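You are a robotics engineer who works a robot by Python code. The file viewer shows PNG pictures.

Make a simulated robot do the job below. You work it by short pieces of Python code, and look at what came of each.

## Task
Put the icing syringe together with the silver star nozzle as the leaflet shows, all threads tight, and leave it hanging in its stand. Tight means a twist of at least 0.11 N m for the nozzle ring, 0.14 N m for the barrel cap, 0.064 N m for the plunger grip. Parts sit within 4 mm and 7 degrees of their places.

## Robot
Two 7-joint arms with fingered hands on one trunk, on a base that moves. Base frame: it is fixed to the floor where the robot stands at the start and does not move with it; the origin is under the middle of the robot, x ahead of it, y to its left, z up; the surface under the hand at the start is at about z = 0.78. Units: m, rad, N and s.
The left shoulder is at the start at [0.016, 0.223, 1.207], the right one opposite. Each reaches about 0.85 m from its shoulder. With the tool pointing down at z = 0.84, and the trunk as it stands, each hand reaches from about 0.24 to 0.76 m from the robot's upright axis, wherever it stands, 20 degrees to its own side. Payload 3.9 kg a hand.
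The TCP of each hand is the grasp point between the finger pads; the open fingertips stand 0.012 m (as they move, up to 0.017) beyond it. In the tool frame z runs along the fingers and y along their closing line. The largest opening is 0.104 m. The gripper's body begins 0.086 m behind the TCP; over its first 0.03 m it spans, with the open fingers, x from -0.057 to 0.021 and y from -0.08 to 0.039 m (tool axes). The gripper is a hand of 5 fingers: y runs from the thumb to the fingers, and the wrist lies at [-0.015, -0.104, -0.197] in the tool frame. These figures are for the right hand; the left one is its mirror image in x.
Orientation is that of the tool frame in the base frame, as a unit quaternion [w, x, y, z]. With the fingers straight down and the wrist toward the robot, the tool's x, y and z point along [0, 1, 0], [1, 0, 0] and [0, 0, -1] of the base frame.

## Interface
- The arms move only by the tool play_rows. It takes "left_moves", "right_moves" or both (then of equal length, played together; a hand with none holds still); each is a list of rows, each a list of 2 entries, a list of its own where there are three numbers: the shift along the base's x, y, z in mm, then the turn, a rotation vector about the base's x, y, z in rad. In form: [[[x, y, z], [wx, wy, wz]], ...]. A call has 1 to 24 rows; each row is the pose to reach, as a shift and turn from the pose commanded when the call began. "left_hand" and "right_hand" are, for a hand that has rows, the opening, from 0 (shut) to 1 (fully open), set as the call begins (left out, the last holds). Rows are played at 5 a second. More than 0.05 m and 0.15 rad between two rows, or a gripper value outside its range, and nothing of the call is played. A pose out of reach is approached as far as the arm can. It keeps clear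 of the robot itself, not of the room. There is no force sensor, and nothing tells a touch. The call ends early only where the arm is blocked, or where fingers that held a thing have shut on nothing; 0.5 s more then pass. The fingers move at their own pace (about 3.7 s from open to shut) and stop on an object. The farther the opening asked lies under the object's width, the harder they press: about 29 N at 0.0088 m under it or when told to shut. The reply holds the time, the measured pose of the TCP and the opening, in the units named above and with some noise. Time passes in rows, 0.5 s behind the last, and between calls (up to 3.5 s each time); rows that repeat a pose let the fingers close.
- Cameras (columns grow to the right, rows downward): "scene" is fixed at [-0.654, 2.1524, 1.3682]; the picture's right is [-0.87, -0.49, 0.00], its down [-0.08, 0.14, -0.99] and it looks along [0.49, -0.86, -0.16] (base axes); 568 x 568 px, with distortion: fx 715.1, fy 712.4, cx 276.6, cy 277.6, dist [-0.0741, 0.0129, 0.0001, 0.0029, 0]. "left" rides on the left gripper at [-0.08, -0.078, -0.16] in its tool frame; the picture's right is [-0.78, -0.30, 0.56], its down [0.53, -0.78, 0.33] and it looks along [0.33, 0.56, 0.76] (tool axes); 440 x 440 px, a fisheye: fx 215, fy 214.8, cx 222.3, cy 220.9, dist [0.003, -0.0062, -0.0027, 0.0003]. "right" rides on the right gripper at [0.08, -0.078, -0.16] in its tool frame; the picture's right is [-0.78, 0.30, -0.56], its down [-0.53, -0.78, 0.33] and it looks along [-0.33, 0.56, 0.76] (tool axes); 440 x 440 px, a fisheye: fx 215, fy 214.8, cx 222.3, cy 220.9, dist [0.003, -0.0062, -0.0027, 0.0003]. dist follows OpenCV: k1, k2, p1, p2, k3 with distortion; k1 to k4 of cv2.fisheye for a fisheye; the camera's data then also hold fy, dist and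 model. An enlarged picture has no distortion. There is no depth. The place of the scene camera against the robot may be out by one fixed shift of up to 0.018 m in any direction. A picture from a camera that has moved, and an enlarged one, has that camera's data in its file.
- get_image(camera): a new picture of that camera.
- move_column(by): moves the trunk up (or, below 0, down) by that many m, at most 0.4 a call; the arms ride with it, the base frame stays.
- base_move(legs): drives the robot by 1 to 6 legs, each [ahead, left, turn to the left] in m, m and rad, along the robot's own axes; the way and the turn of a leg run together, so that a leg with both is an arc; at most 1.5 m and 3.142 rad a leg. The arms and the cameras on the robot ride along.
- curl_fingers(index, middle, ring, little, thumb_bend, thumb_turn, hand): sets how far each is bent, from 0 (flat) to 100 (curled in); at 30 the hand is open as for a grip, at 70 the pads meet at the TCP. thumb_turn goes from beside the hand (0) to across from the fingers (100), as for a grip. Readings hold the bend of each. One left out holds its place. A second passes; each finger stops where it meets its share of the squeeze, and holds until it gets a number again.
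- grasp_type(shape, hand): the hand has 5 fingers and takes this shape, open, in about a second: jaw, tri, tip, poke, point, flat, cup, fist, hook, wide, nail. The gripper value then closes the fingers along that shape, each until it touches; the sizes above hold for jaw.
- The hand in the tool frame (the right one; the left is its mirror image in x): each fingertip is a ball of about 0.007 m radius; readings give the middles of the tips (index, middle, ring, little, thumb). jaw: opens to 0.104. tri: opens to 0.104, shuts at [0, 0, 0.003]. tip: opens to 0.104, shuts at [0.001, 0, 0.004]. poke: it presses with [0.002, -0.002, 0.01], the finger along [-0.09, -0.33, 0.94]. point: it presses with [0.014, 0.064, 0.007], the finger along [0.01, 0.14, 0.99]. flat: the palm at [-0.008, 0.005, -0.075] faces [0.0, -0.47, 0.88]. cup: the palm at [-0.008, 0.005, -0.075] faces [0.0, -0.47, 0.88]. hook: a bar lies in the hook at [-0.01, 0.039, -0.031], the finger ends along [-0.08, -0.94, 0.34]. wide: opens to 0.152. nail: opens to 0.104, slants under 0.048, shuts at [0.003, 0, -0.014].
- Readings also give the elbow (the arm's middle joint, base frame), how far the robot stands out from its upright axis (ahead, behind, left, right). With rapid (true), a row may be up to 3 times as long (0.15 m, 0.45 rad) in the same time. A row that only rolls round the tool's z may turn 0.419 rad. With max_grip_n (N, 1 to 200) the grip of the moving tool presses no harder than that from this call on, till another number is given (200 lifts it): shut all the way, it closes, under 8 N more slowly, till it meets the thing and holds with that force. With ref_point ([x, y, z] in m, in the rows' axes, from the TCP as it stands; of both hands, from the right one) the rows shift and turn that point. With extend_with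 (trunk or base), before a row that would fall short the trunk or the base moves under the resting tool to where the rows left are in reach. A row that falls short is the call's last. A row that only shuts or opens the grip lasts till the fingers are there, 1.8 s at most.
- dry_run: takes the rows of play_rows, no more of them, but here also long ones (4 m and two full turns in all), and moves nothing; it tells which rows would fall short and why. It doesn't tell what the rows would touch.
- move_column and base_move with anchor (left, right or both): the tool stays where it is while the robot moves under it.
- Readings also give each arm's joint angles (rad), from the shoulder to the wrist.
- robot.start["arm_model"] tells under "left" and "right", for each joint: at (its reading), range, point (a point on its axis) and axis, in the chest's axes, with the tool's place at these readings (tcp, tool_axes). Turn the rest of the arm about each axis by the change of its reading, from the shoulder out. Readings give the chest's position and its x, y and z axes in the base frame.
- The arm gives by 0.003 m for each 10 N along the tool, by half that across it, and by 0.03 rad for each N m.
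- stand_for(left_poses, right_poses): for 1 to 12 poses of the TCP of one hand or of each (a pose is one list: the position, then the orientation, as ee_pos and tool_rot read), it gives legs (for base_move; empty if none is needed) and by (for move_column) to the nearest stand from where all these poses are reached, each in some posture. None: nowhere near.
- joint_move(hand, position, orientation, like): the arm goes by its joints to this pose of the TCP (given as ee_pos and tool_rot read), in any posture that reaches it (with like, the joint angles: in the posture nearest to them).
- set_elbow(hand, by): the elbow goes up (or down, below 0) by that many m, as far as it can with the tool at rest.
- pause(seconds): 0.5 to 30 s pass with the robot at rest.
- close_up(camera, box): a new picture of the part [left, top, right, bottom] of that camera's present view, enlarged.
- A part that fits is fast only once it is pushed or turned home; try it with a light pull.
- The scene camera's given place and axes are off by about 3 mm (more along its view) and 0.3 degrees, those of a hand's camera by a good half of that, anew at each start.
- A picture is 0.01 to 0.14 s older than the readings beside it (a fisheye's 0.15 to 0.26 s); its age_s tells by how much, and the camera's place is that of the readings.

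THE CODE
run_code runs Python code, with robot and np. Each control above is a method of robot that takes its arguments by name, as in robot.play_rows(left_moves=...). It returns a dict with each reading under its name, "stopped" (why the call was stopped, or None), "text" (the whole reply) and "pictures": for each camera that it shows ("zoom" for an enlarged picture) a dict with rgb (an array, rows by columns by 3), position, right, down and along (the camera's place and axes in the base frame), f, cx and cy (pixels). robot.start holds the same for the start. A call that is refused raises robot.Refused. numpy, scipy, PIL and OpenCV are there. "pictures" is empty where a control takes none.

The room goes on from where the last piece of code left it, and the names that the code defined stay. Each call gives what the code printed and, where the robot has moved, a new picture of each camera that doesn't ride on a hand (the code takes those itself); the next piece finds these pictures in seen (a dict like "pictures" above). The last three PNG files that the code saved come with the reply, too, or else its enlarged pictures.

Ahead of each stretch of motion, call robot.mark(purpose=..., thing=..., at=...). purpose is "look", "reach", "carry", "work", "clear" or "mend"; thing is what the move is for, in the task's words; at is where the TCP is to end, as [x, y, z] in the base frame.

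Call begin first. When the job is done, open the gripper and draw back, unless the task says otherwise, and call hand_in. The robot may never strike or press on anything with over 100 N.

Request:
begin()

```text
The code runs in /workdir/runs/start0.
t: 0.0
left_ee_pos: [0.4974, 0.2304, 1.1361]
left_tool_rot: [-0.001, 0.707, 0.707, -0.001]
left_grip_width: 0.1037
left_shape: jaw
left_bend: [30.0, 30.0, 30.0, 30.0, 30.0, 97.0]
left_fingertips: [[-0.0066, 0.0584, 0.0033], [0.0107, 0.0584, 0.0044], [0.029, 0.0605, -0.0005], [0.0426, 0.0564, -0.0186], [-0.0001, -0.0588, 0.0018]]
left_joint angles: [1.29, 0.771, -0.726, 1.911, 0.995, -1.826, 0.782]
left_elbow: [0.2531, 0.4434, 1.1479]
right_ee_pos: [0.5654, -0.2722, 1.0151]
right_tool_rot: [-0.001, 0.707, 0.707, -0.001]
right_grip_width: 0.1036
right_shape: jaw
right_bend: [30.0, 30.0, 30.0, 30.0, 30.0, 97.0]
right_fingertips: [[0.0063, 0.0581, 0.0029], [-0.0107, 0.0593, 0.0046], [-0.028, 0.059, 0.0005], [-0.0432, 0.0566, -0.0189], [-0.0007, -0.059, 0.0022]]
right_joint angles: [0.824, 0.447, -0.246, 1.688, 0.476, -1.726, 0.276]
right_elbow: [0.2442, -0.3575, 1.016]
trunk travel left (down, up): [-0.321, 0.07]
robot x, y, heading: [-0.0011, 0.0002, -0.004]
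stands out: [0.642, 0.354, 0.522, 0.431]
chest position: [-0.0225, 0.0004, 1.2059]
chest axes: [[0.9998, 0.0, -0.021], [0.0, 1.0, -0.0002], [0.021, 0.0002, 0.9998]]
at 0 s; pictures: scene
```

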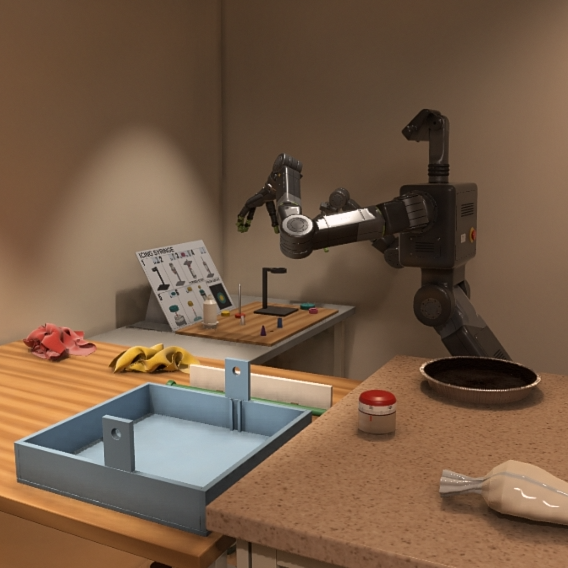

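```python
from PIL import Image
import json
def save(p,name,scale=1):
    im=Image.fromarray(np.asarray(p['rgb']).astype(np.uint8))
    if scale!=1: im=im.resize((int(im.width*scale),int(im.height*scale)),Image.LANCZOS)
    im.save(name)
print(robot.start.keys())
print(robot.start['arm_model'])
r=robot.close_up(camera='scene',box=[130,220,330,380])
print(r['text']); z=r['pictures']['zoom']; print(z.keys(), z['rgb'].shape)
save(z,'a.png')
r=robot.get_image(camera='left'); L0=r['pictures']['left']; save(L0,'b.png',2)
r=robot.get_image(camera='right'); R0=r['pictures']['right']; save(R0,'c.png',2)
print({k:v for k,v in R0.items() if k!='rgb'})
```

```text
dict_keys(['stopped', 'text', 't', 'left_ee_pos', 'left_tool_rot', 'left_grip_width', 'left_shape', 'left_bend', 'left_fingertips', 'left_joint angles', 'left_elbow', 'right_ee_pos', 'right_tool_rot', 'right_grip_width', 'right_shape', 'right_bend', 'right_fingertips', 'right_joint angles', 'right_elbow', 'trunk travel left (down, up)', 'robot x, y, heading', 'stands out', 'chest position', 'chest axes', 'pictures', 'arm_model'])
{'left': {'at': [1.2905, 0.77126, -0.72623, 1.91131, 0.99431, -1.82614, 0.78156], 'range': [[-1.15192, 2.96706], [-0.40143, 2.56563], [-2.56563, 2.56563], [0.03491, 2.51327], [-2.86234, 2.86234], [-2.00713, 2.00713], [-3.00197, 3.00197]], 'point': [[0.038, 0.1533, 0.0006], [0.038, 0.2228, 0.0006], [0.1058, 0.2914, -0.0187], [0.2769, 0.4417, -0.0521], [0.3313, 0.3857, 0.0085], [0.4101, 0.2455, 0.1366], [0.4441, 0.2455, 0.0934]], 'axis': [[0.0, -1.0, -0.0002], [0.275, -0.0002, 0.9614], [-0.6894, -0.697, 0.1971], [0.3184, -0.5361, -0.7818], [-0.383, 0.6817, -0.6234], [-0.5534, -0.7097, -0.436], [-0.6189, 0.0, 0.7855]], 'slides': [False, False, False, False, False, False, False], 'tcp': [0.5188, 0.2305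, -0.0583], 'tool_axes': [[0.0001, 1.0, 0.0001], [0.9998, -0.0001, 0.0215], [0.0215, 0.0001, -0.9998]]}, 'right': {'at': [0.82449, 0.44715, -0.24539, 1.68826, 0.47578, -1.72526, 0.27506], 'range': [[-1.15192, 2.96706], [-0.40143, 2.56563], [-2.56563, 2.56563], [0.03491, 2.51327], [-2.86234, 2.86234], [-2.00713, 2.00713], [-3.00197, 3.00197]], 'point': [[0.038, -0.1537, 0.0006], [0.038, -0.2233, 0.0006], [0.1032, -0.2657, -0.0595], [0.2699, -0.3605, -0.1868], [0.3479, -0.3426, -0.1288], [0.482, -0.2875, 0.017], [0.516, -0.2875, -0.0262]], 'axis': [[0.0, -1.0, -0.0002], [-0.6777, 0.0001, -0.7353], [0.663, -0.4323, -0.6111], [-0.1438, -0.8747, 0.4628], [0.6519, 0.2681, 0.7093], [0.2132, -0.9625, 0.1678], [0.6186, 0.0001, -0.7857]], 'slides': [False, False, False, False, False, False, False], 'tcp': [0.5906, -0.2725, -0.1779], 'tool_axes': [[0.0002, 1.0, 0.0002], [0.9998, -0.0002, 0.0212], [0.0212, 0.0002, -0.9998]]}}
2.83 times; it has an f, cx and cy of its own
dict_keys(['position', 'right', 'down', 'along', 'f', 'cx', 'cy', 'age_s', 'rgb']) (568, 568, 3)
{'position': array([ 0.4901, -0.1922,  1.1758]), 'right': array([ 0.2966, -0.776 ,  0.5567]), 'down': array([-0.7777, -0.5345, -0.3309]), 'along': array([ 0.5544, -0.3348, -0.7619]), 'f': 215.0, 'cx': 222.3, 'cy': 220.9, 'fy': 214.8, 'dist': array([ 0.003 , -0.0062, -0.0027,  0.0003]), 'model': 'fisheye', 'age_s': 0.197}
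at 0 s; pictures: a.png, b.png, c.png
```

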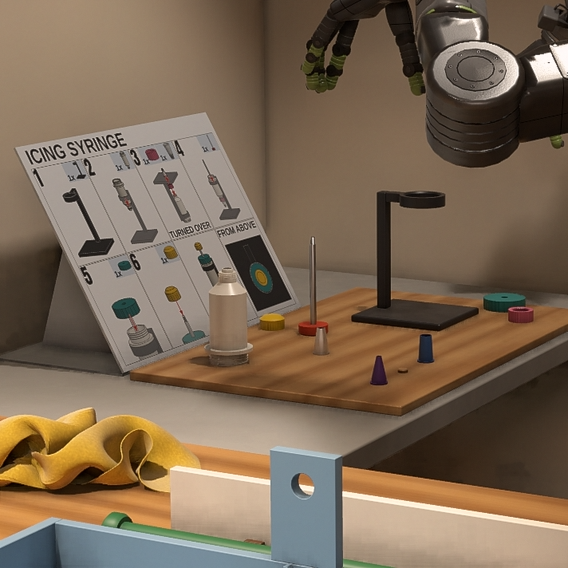

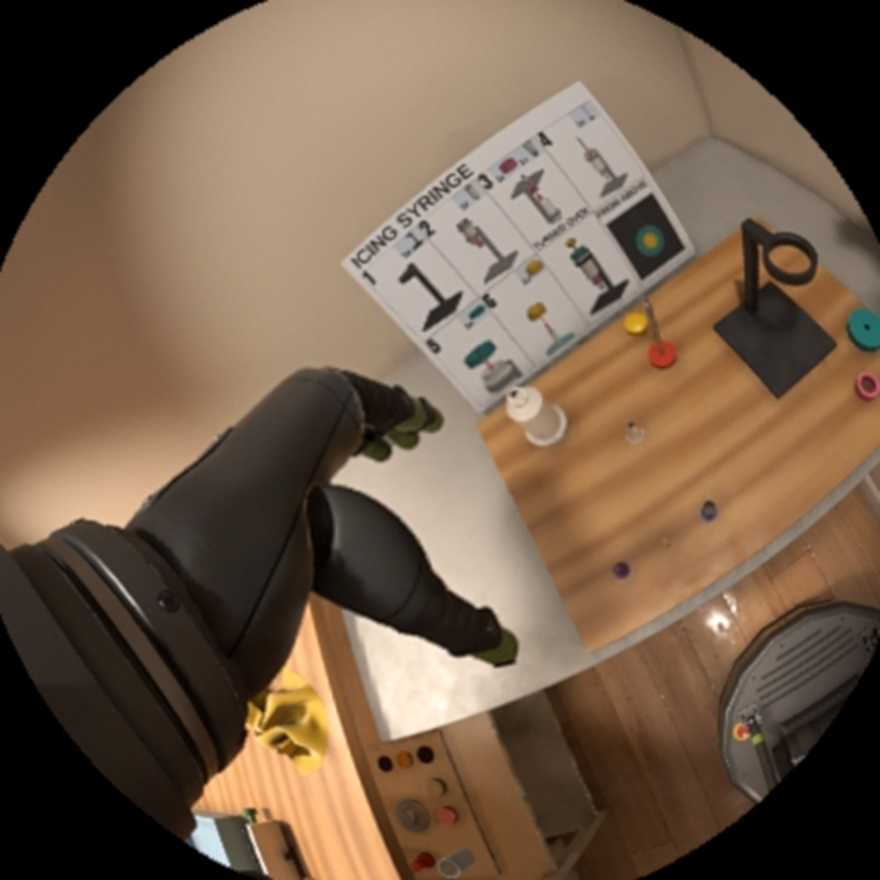

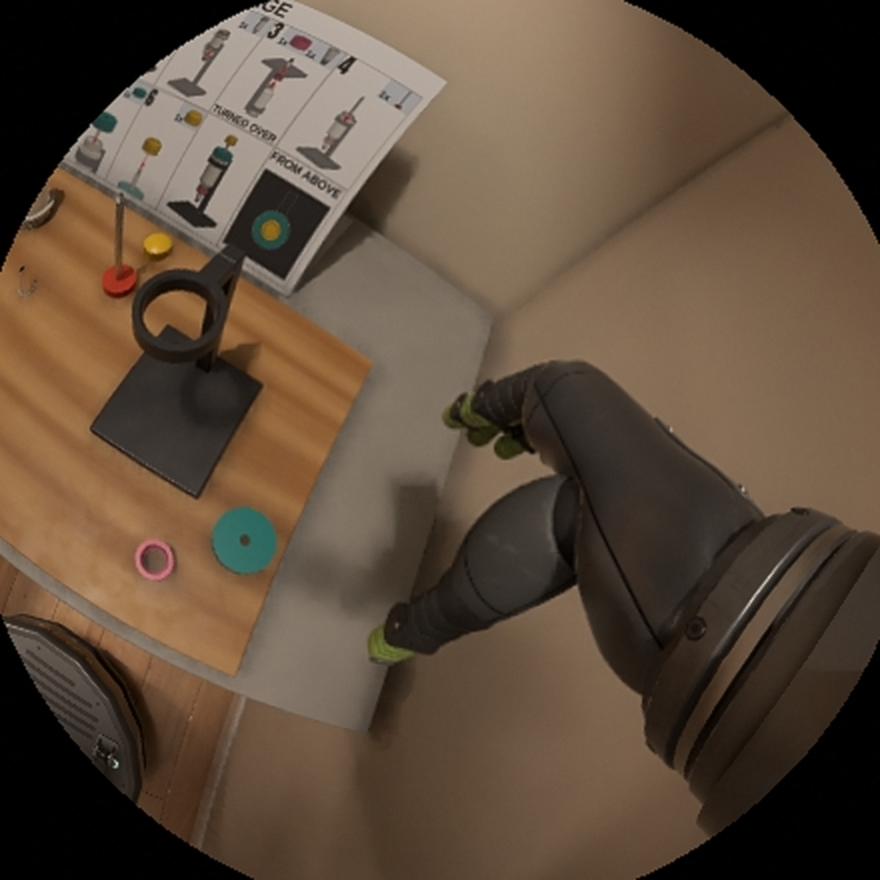

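```python
r=robot.close_up(camera='scene',box=[135,235,235,335]); save(r['pictures']['zoom'],'a.png',2); print(r['text'])
r=robot.close_up(camera='left',box=[170,40,350,220]); save(r['pictures']['zoom'],'b.png',2.5); print(r['text'])
r=robot.close_up(camera='right',box=[60,0,220,160]); save(r['pictures']['zoom'],'c.png',2.5); print(r['text'])
```

```text
5.64 times; it has an f, cx and cy of its own
1.48 times; it has an f, cx and cy of its own
0.96 times; it has an f, cx and cy of its own
at 0 s; pictures: a.png, b.png, c.png
```

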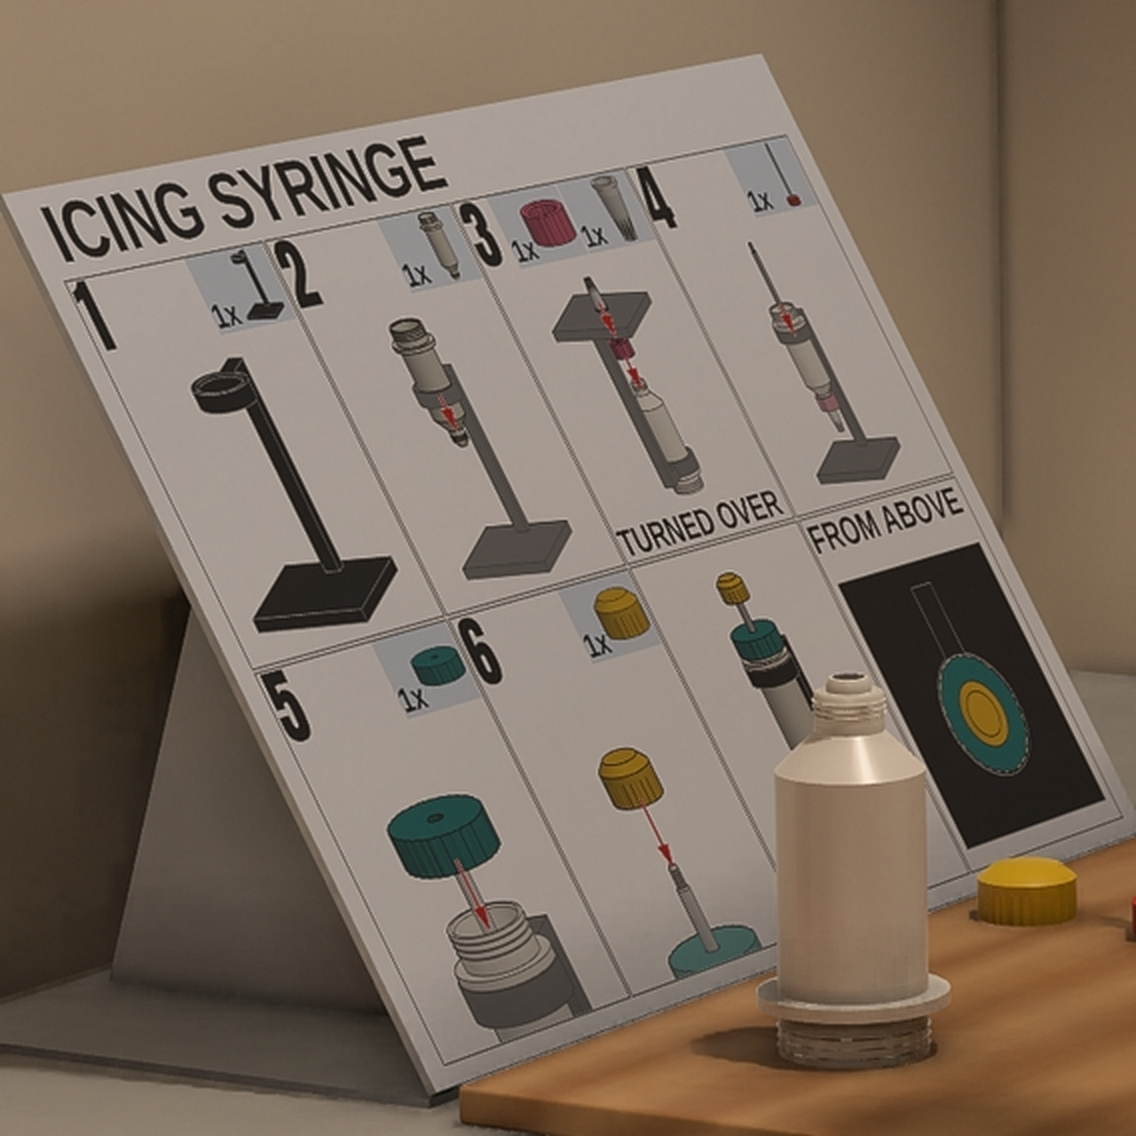

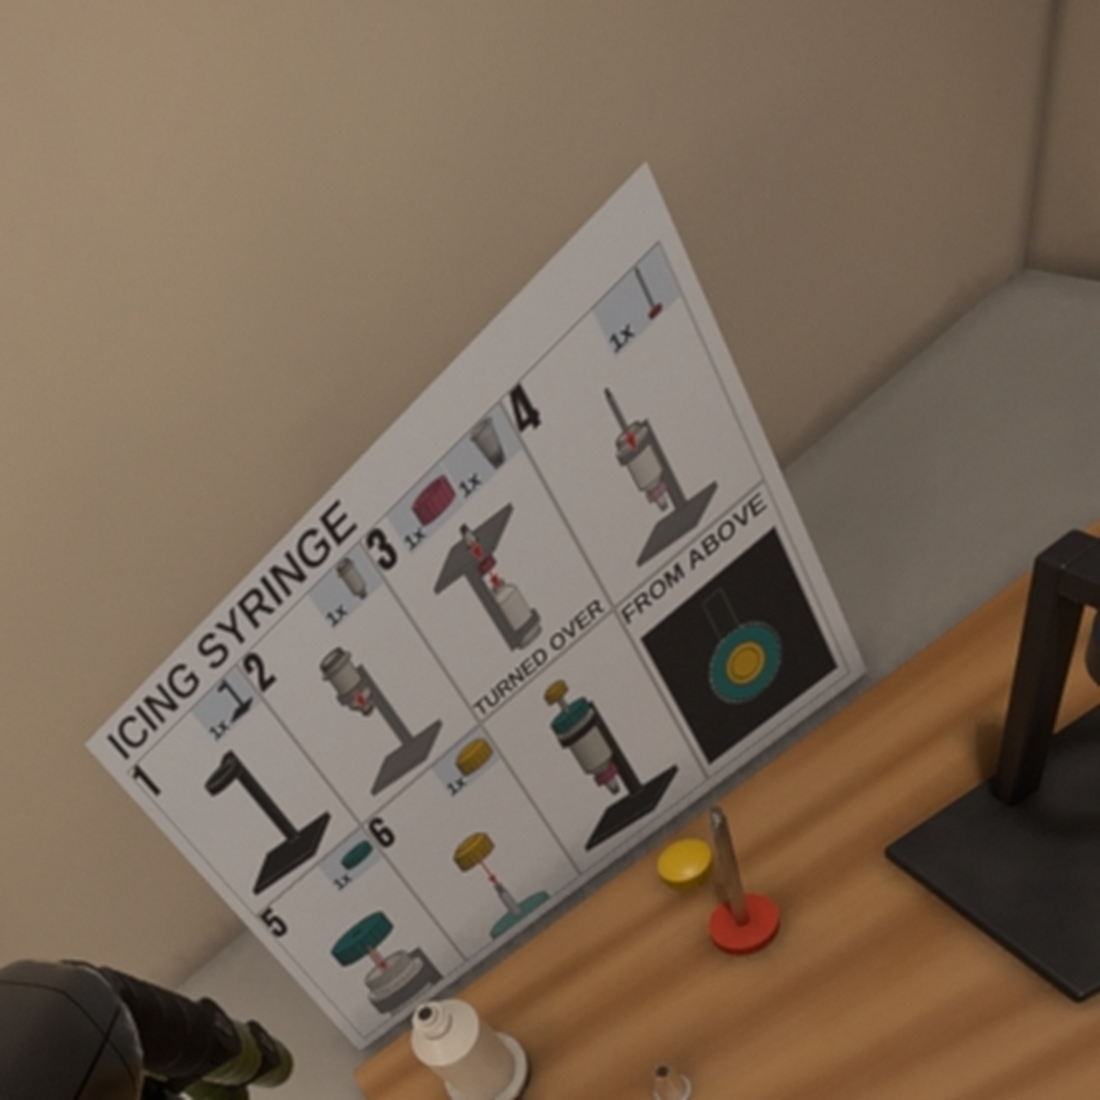

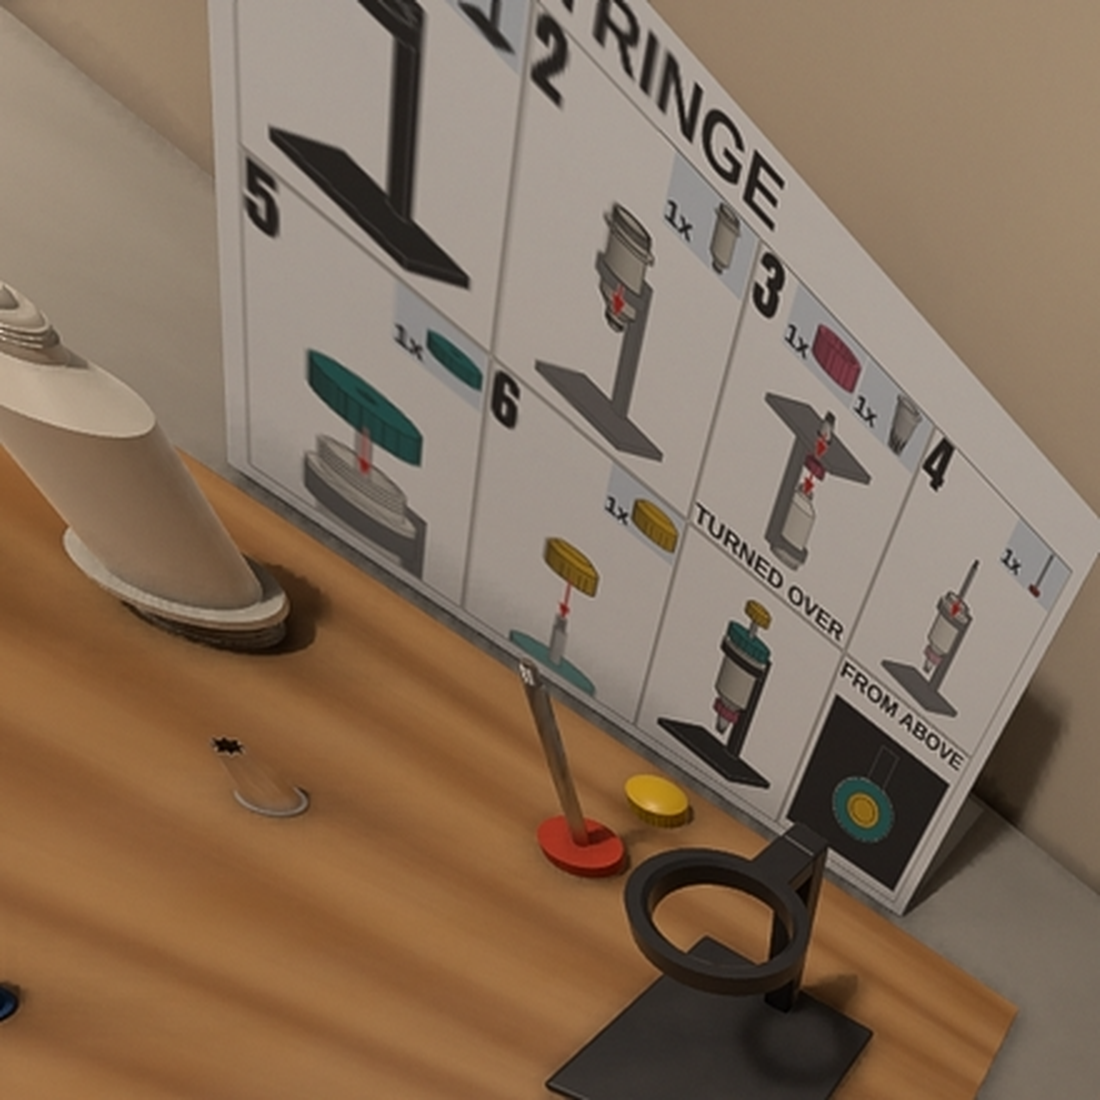

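```python
r=robot.close_up(camera='right',box=[115,10,175,70]); save(r['pictures']['zoom'],'a.png',2.5); print(r['text'])
r=robot.close_up(camera='right',box=[75,60,135,120]); save(r['pictures']['zoom'],'b.png',2.5); print(r['text'])
r=robot.close_up(camera='right',box=[140,35,215,110]); save(r['pictures']['zoom'],'c.png',2.5); print(r['text'])
```

```text
2.17 times; it has an f, cx and cy of its own
3.08 times; it has an f, cx and cy of its own
2.88 times; it has an f, cx and cy of its own
at 0 s; pictures: a.png, b.png, c.png
```

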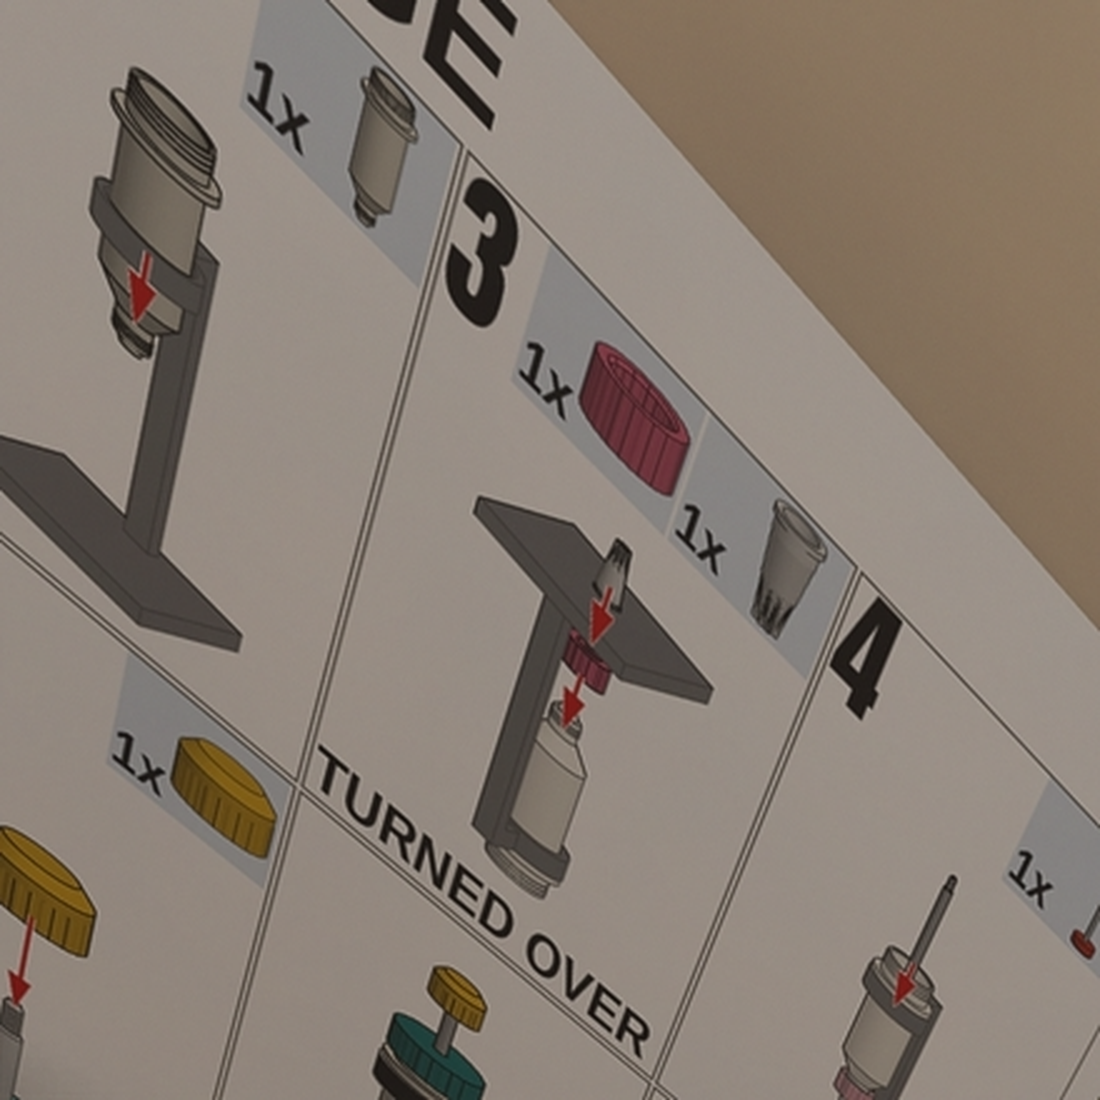

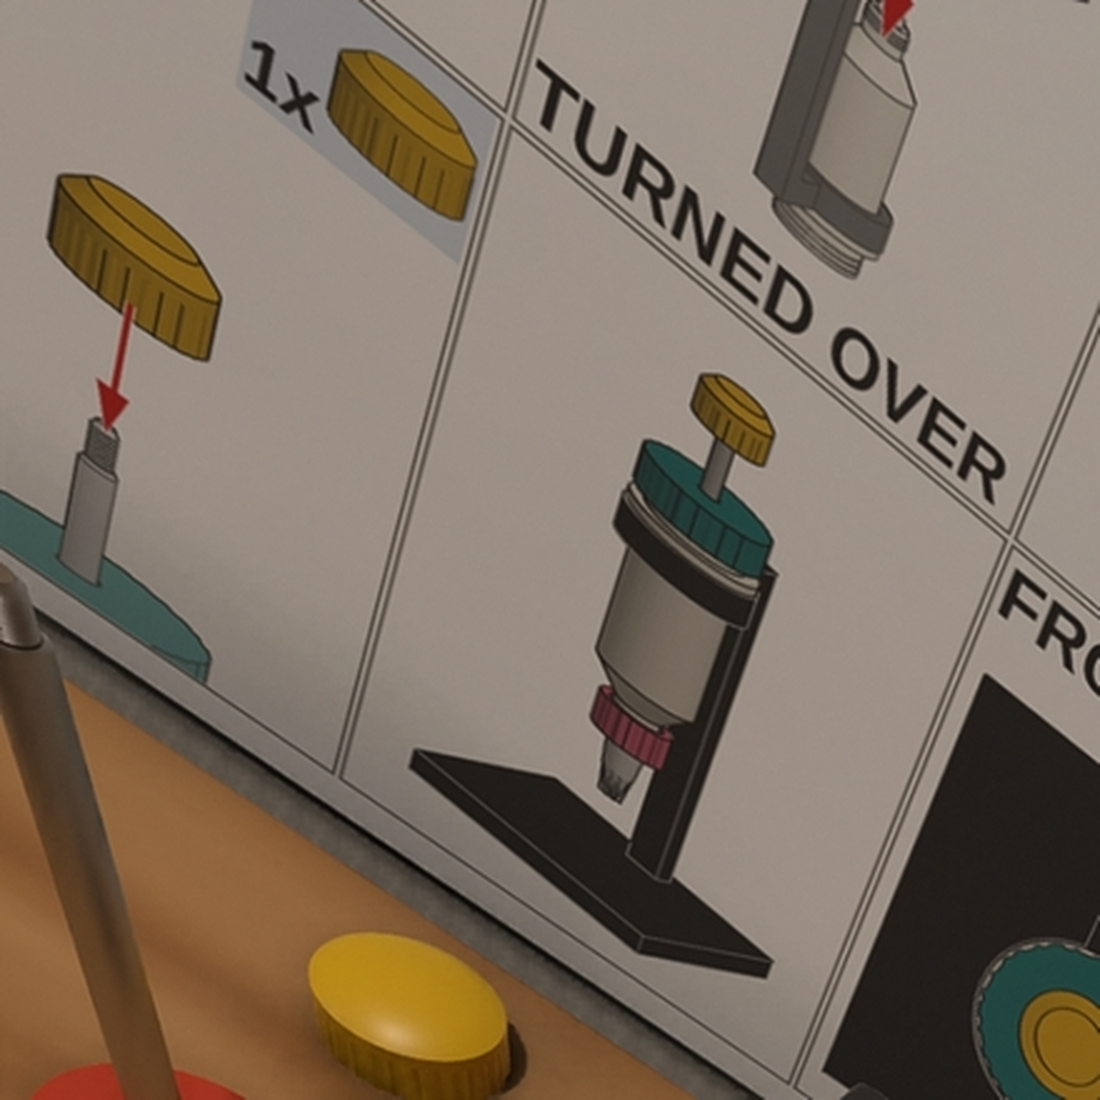

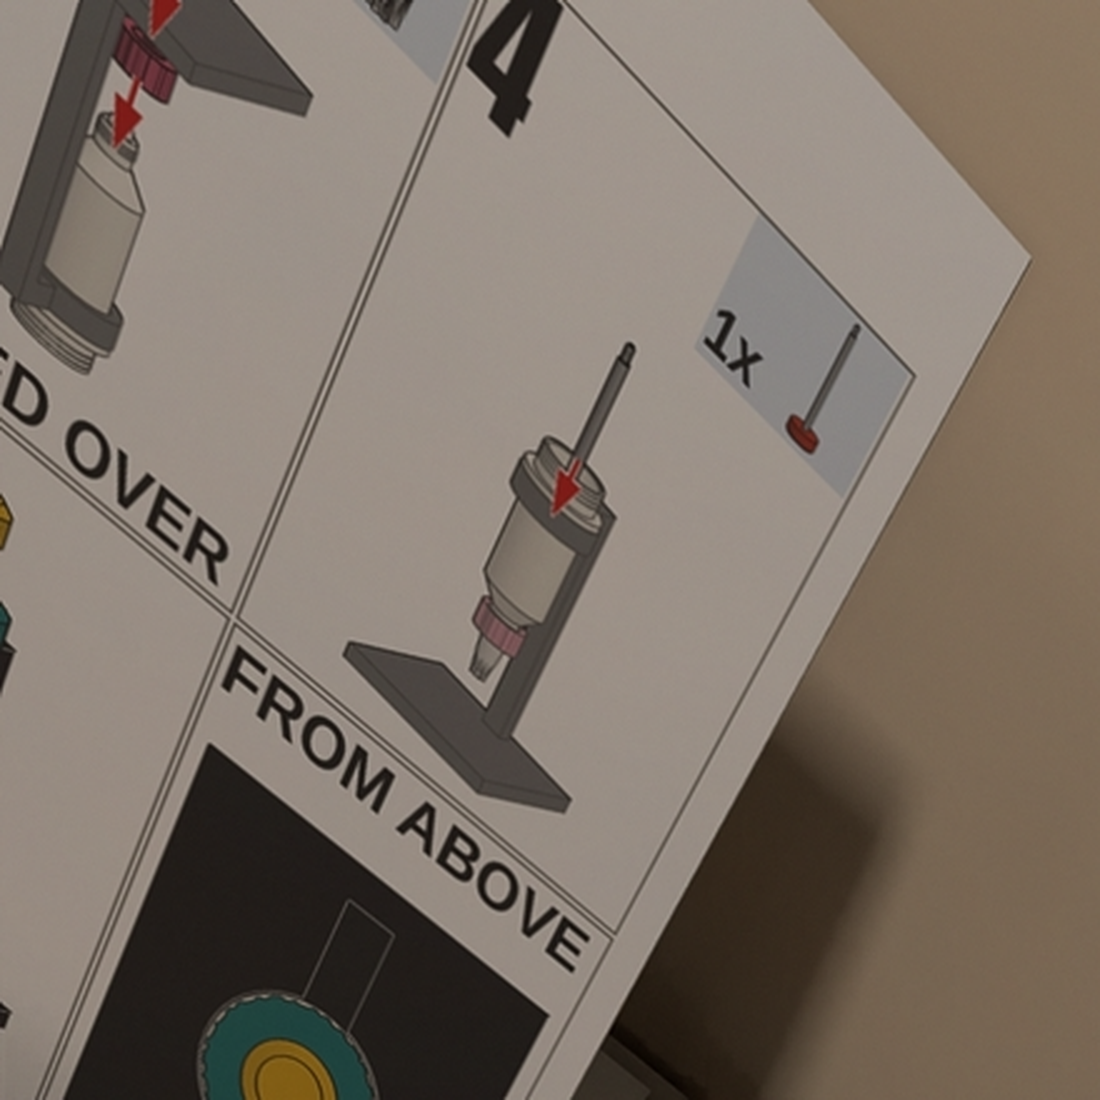

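```python
import cv2
from scipy.spatial.transform import Rotation as Rot, Slerp
from scipy.optimize import least_squares
def ray(p,u,v):
    f=p['f']; fy=p.get('fy',f)
    K=np.array([[f,0,p['cx']],[0,fy,p['cy']],[0,0,1.]])
    pt=np.array([[[u,v]]],float)
    if p.get('model')=='fisheye':
        x,y=(u-p['cx'])/f,(v-p['cy'])/fy; rd=np.hypot(x,y); th=rd; k=p['dist']
        for _ in range(20): th=rd/(1+k[0]*th**2+k[1]*th**4+k[2]*th**6+k[3]*th**8)
        c=np.array([np.sin(th)*x/max(rd,1e-9),np.sin(th)*y/max(rd,1e-9),np.cos(th)])
    elif p.get('dist') is not None:
        x,y=cv2.undistortPoints(pt,K,np.array(p['dist']))[0,0]; c=np.array([x,y,1.])
    else: c=np.array([(u-p['cx'])/f,(v-p['cy'])/fy,1.])
    d=c[0]*np.array(p['right'])+c[1]*np.array(p['down'])+c[2]*np.array(p['along'])
    return np.array(p['position']),d/np.linalg.norm(d)
def proj(p,X):
    X=np.atleast_2d(np.array(X,float))-np.array(p['position'])
    c=np.stack([X@np.array(p['right']),X@np.array(p['down']),X@np.array(p['along'])],1)
    f=p['f']; fy=p.get('fy',f)
    if p.get('model')=='fisheye':
        r=np.hypot(c[:,0],c[:,1]); th=np.arctan2(r,c[:,2]); k=p['dist']
        rd=th*(1+k[0]*th**2+k[1]*th**4+k[2]*th**6+k[3]*th**8)
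        o=np.stack([p['cx']+f*rd*c[:,0]/r,p['cy']+fy*rd*c[:,1]/r],1)
    elif p.get('dist') is not None:
        K=np.array([[f,0,p['cx']],[0,fy,p['cy']],[0,0,1.]])
        o=cv2.projectPoints(c,np.zeros(3),np.zeros(3),K,np.array(p['dist']))[0][:,0]
    else: o=np.stack([p['cx']+f*c[:,0]/c[:,2],p['cy']+fy*c[:,1]/c[:,2]],1)
    return o
def onz(p,u,v,z):
    o,d=ray(p,u,v); return o+d*(z-o[2])/d[2]
def tri(*obs):
    A=np.zeros((3,3));b=np.zeros(3);rs=[]
    for p,u,v in obs:
        o,d=ray(p,u,v);M=np.eye(3)-np.outer(d,d);A+=M;b+=M@o;rs.append((o,M))
    X=np.linalg.solve(A,b); return X,[float(np.linalg.norm(M@(X-o))) for o,M in rs]
np.set_printoptions(precision=4,suppress=True)
S0=robot.start['pictures']['scene']
def zoom(cam,box):
    return robot.close_up(camera=cam,box=[int(round(b)) for b in box])['pictures']['zoom']
Z1=zoom('scene',[195,270,275,350]); save(Z1,'a.png',2)
Z2=zoom('scene',[245,260,330,345]); save(Z2,'b.png',2)
print({k:v for k,v in Z1.items() if k!='rgb'})
for n,l,r_ in [('cap',(867,327),(245,540)),('ring',(868,385),(154,559)),('grip',(636,320),(158,243)),('piston',(663,353),(119,279)),('rodtip',(648,302),(120,197)),('stand',(790,256),(179,312)),('noz',(635,433),(27,288)),('c1',(780,394),(92,429)),('c2',(835,342),(197,494))]:
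    print(n,tri((L0,l[0]/2-.25,l[1]/2-.25),(R0,r_[0]/2-.25,r_[1]/2-.25)))
```

```text
{'position': array([-0.654 ,  2.1524,  1.3682]), 'right': array([-0.87  , -0.4931,  0.    ]), 'down': array([-0.0799,  0.141 , -0.9868]), 'along': array([ 0.4866, -0.8585, -0.1621]), 'f': 5046.7, 'cx': 578.3, 'cy': 53.7, 'age_s': 0.029}
cap (array([ 0.5565, -0.2154,  0.8101]), [0.0010042940410891104, 0.0010042940410891433])
ring (array([ 0.5024, -0.1561,  0.8073]), [0.0012822128276454069, 0.0012822128276453433])
grip (array([0.758 , 0.0388, 0.8122]), [0.0011924429747122102, 0.0011924429747124214])
piston (array([0.6965, 0.0389, 0.8076]), [0.0001850019031912848, 0.0001850019031913952])
rodtip (array([0.6961, 0.0386, 0.917 ]), [7.217674801974108e-06, 7.217674801839244e-06])
stand (array([ 0.6179, -0.1021,  0.9564]), [0.0005778846028540258, 0.000577884602853809])
noz (array([0.6307, 0.1281, 0.7969]), [0.0007834416263244318, 0.0007834416263244548])
c1 (array([ 0.5628, -0.0488,  0.8061]), [0.00033541544375314766, 0.00033541544375297034])
c2 (array([ 0.5701, -0.1606,  0.8055]), [0.00028226733796385715, 0.00028226733796396335])
at 0 s; pictures: a.png, b.png
```

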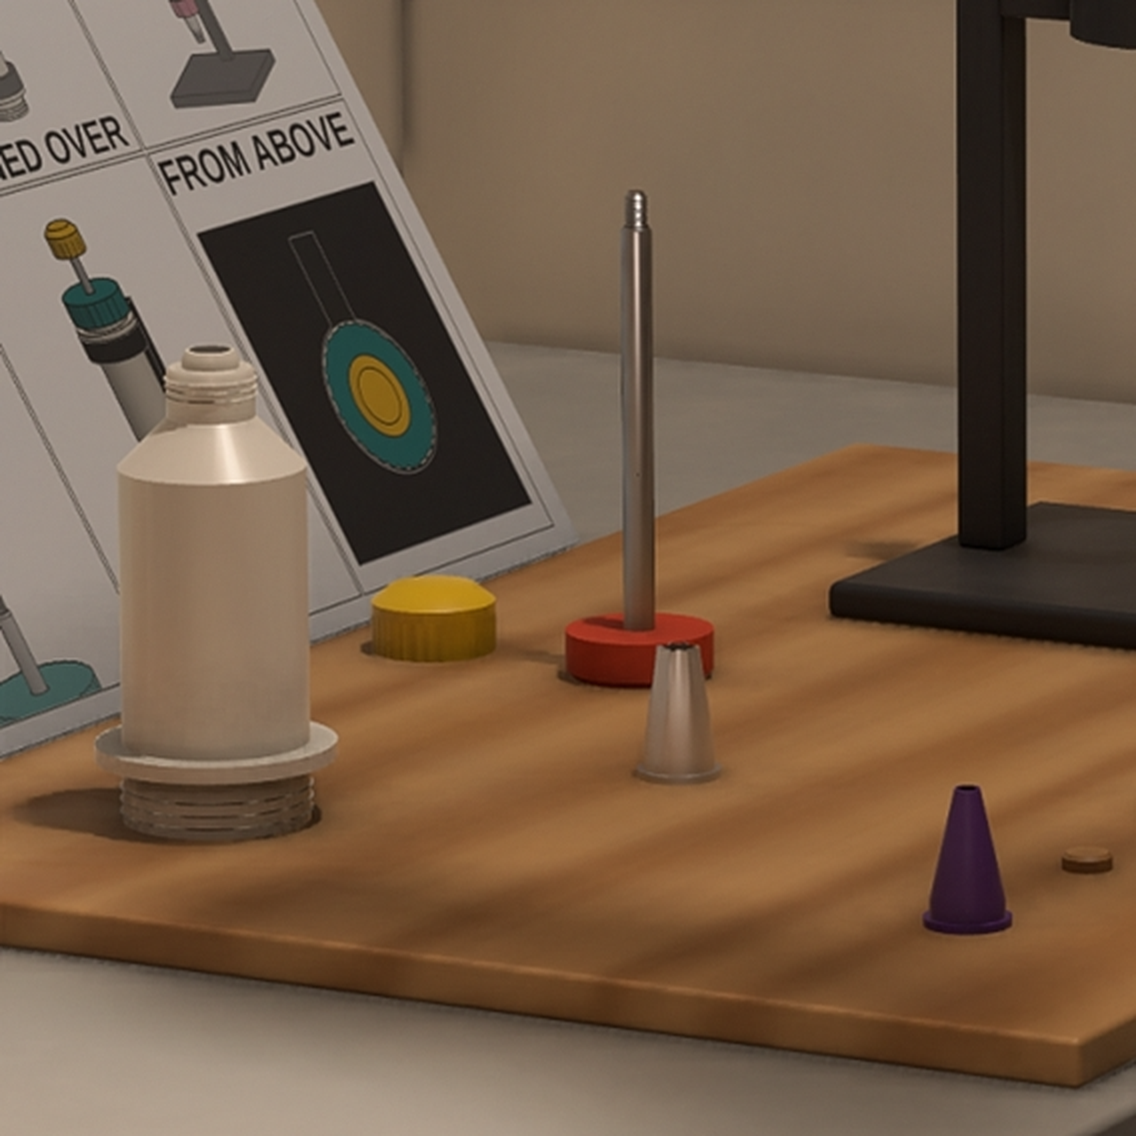

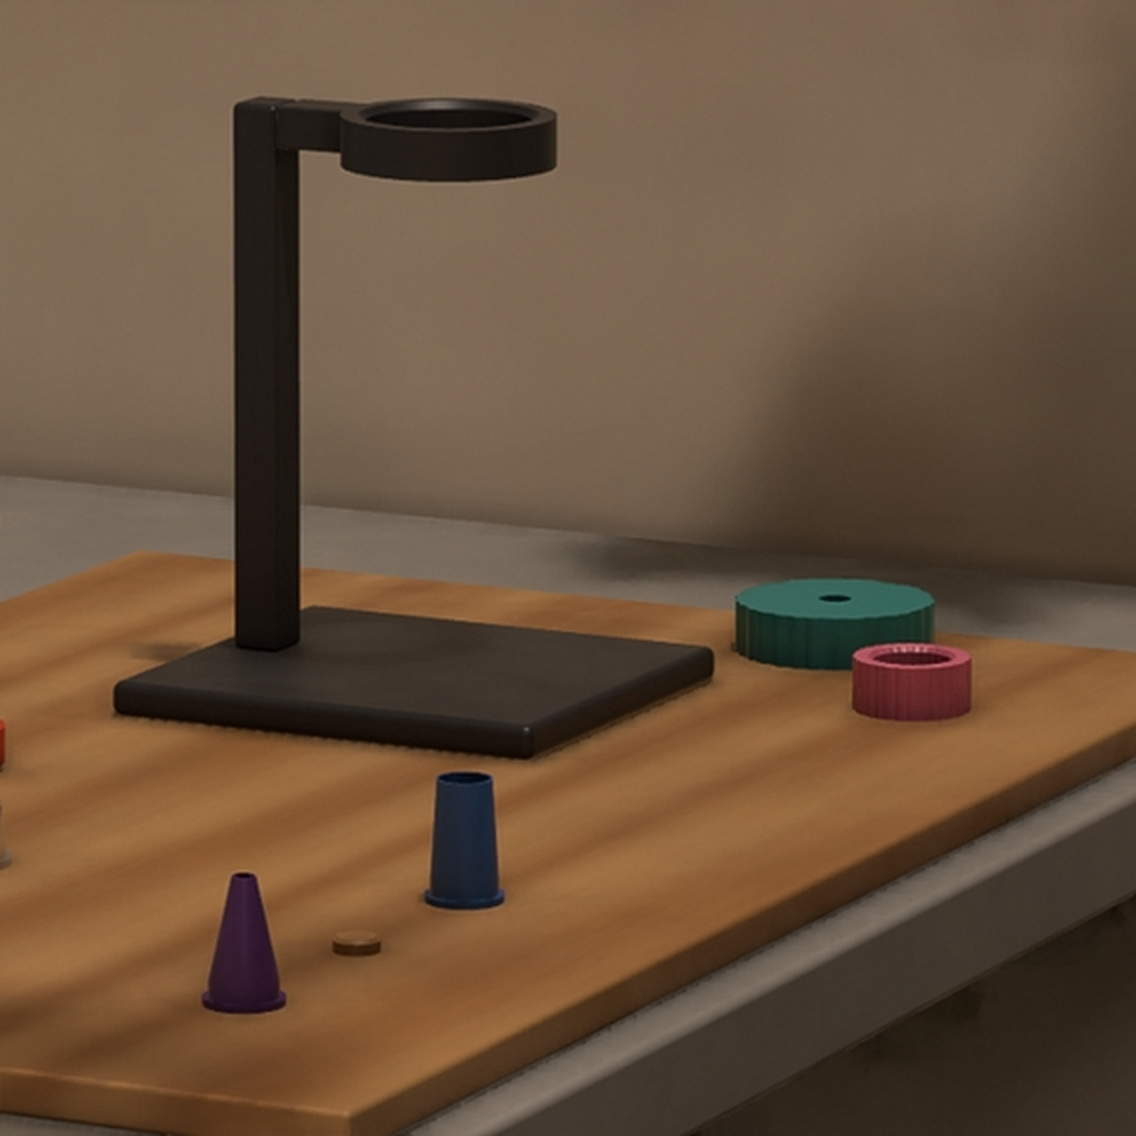

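```python
def zat(cam,X,half,base=None):
    p=base if base is not None else robot.get_image(camera=cam)['pictures'][cam]
    u,v=proj(p,X)[0]
    W=p['rgb'].shape[0]
    u=min(max(u,half),W-half); v=min(max(v,half),W-half)
    return zoom(cam,[u-half,v-half,u+half,v+half])
Rring=zat('right',[0.5024,-0.1561,0.805],18,R0); save(Rring,'a.png',2)
Rcap=zat('right',[0.5565,-0.2154,0.805],25,R0); save(Rcap,'b.png',2)
Rst=zat('right',[0.6179,-0.1021,0.9564],32,R0); save(Rst,'c.png',2)
print(Rring['f'],Rcap['f'],Rst['f'])
```

```text
1334.9 1349.9 785.9
at 0 s; pictures: a.png, b.png, c.png
```

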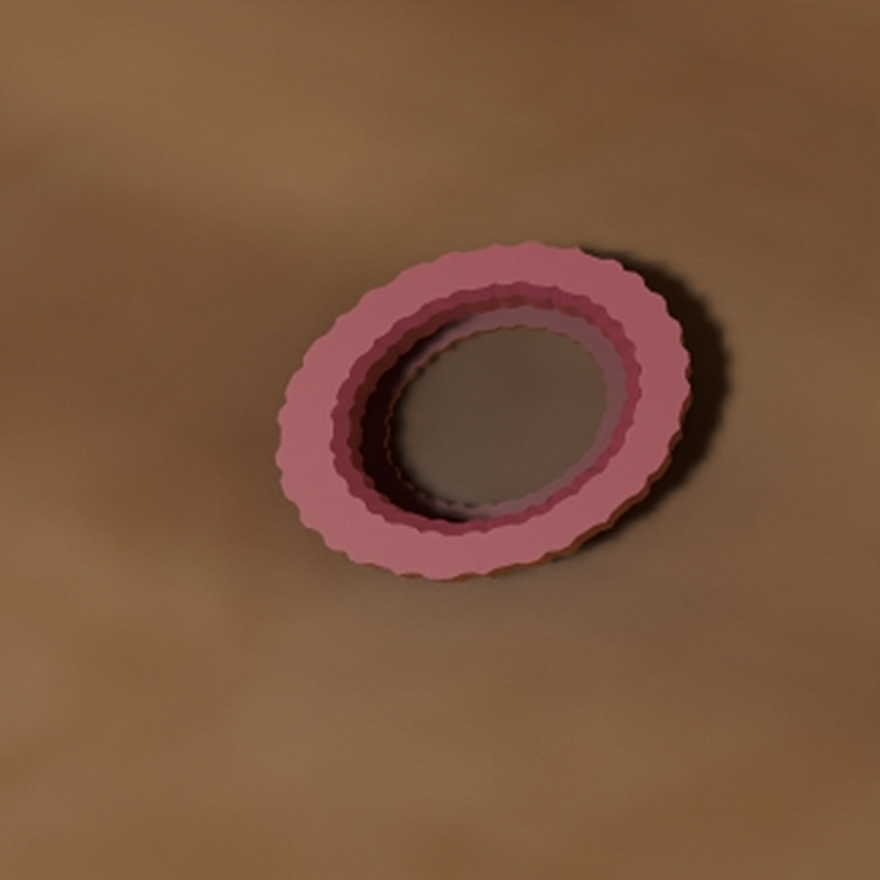

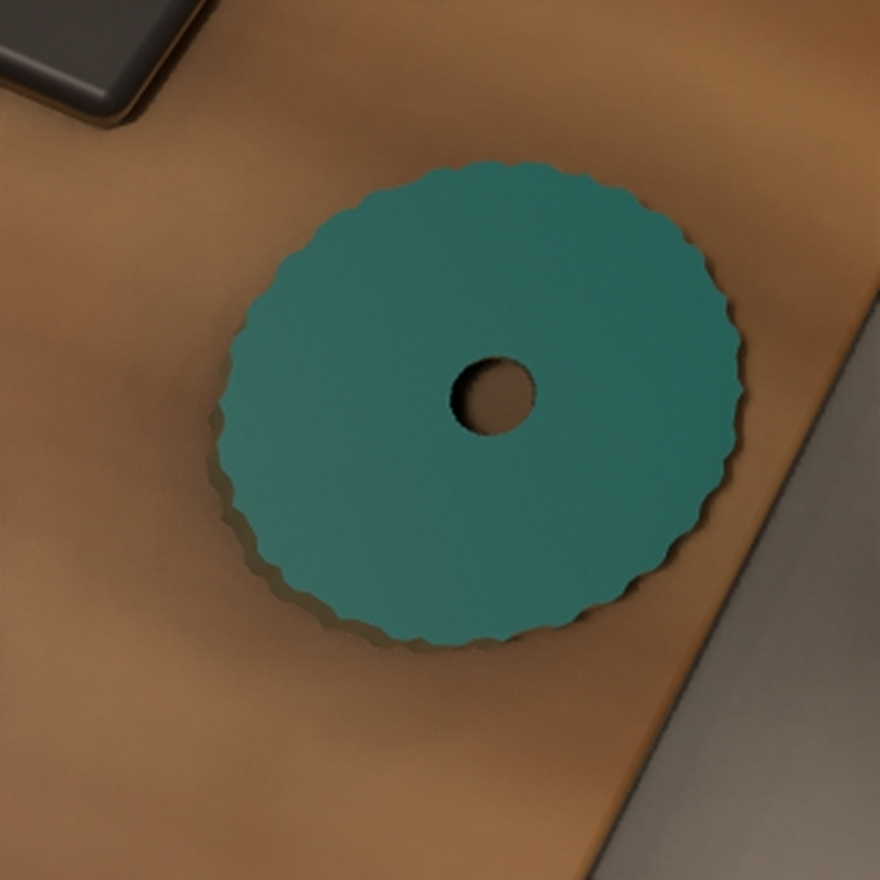

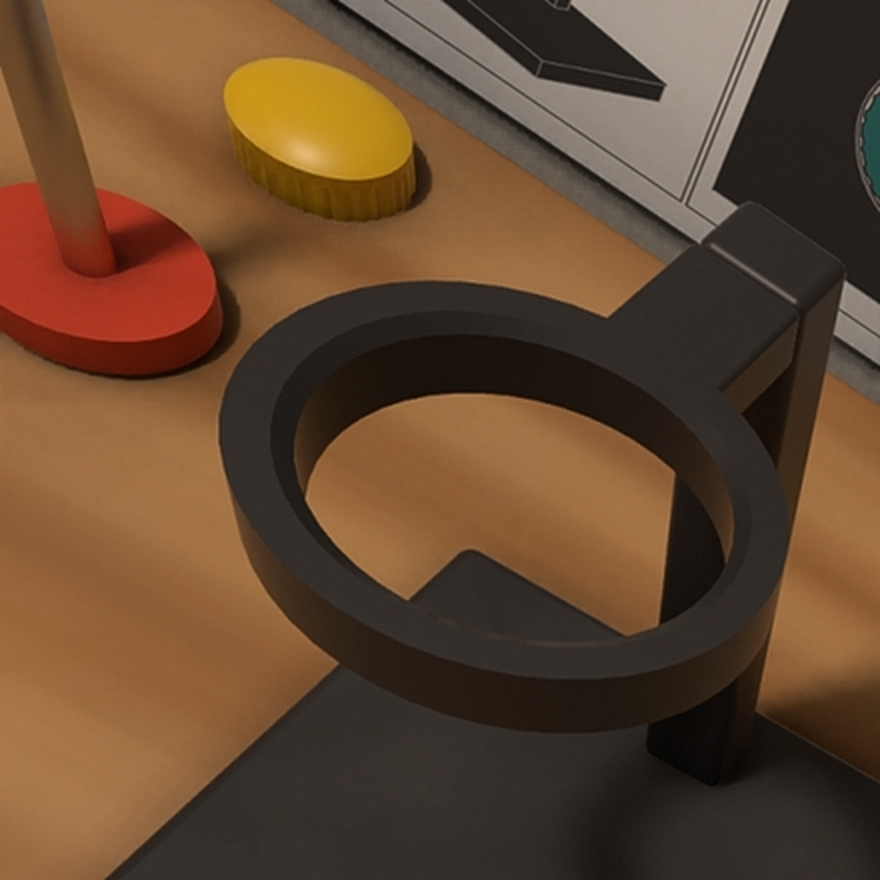

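```python
Lbar=zoom('left',[243,183,293,233]); save(Lbar,'a.png',2)
Lnoz=zat('left',[0.6307,0.1281,0.81],18,L0); save(Lnoz,'b.png',2)
Lpl=zat('left',[0.71,0.0389,0.845],28,L0); save(Lpl,'c.png',2)
print(Lbar['f'],Lnoz['f'],Lpl['f'])
```

```text
1641.4 1641.4 1157.4
at 0 s; pictures: a.png, b.png, c.png
```

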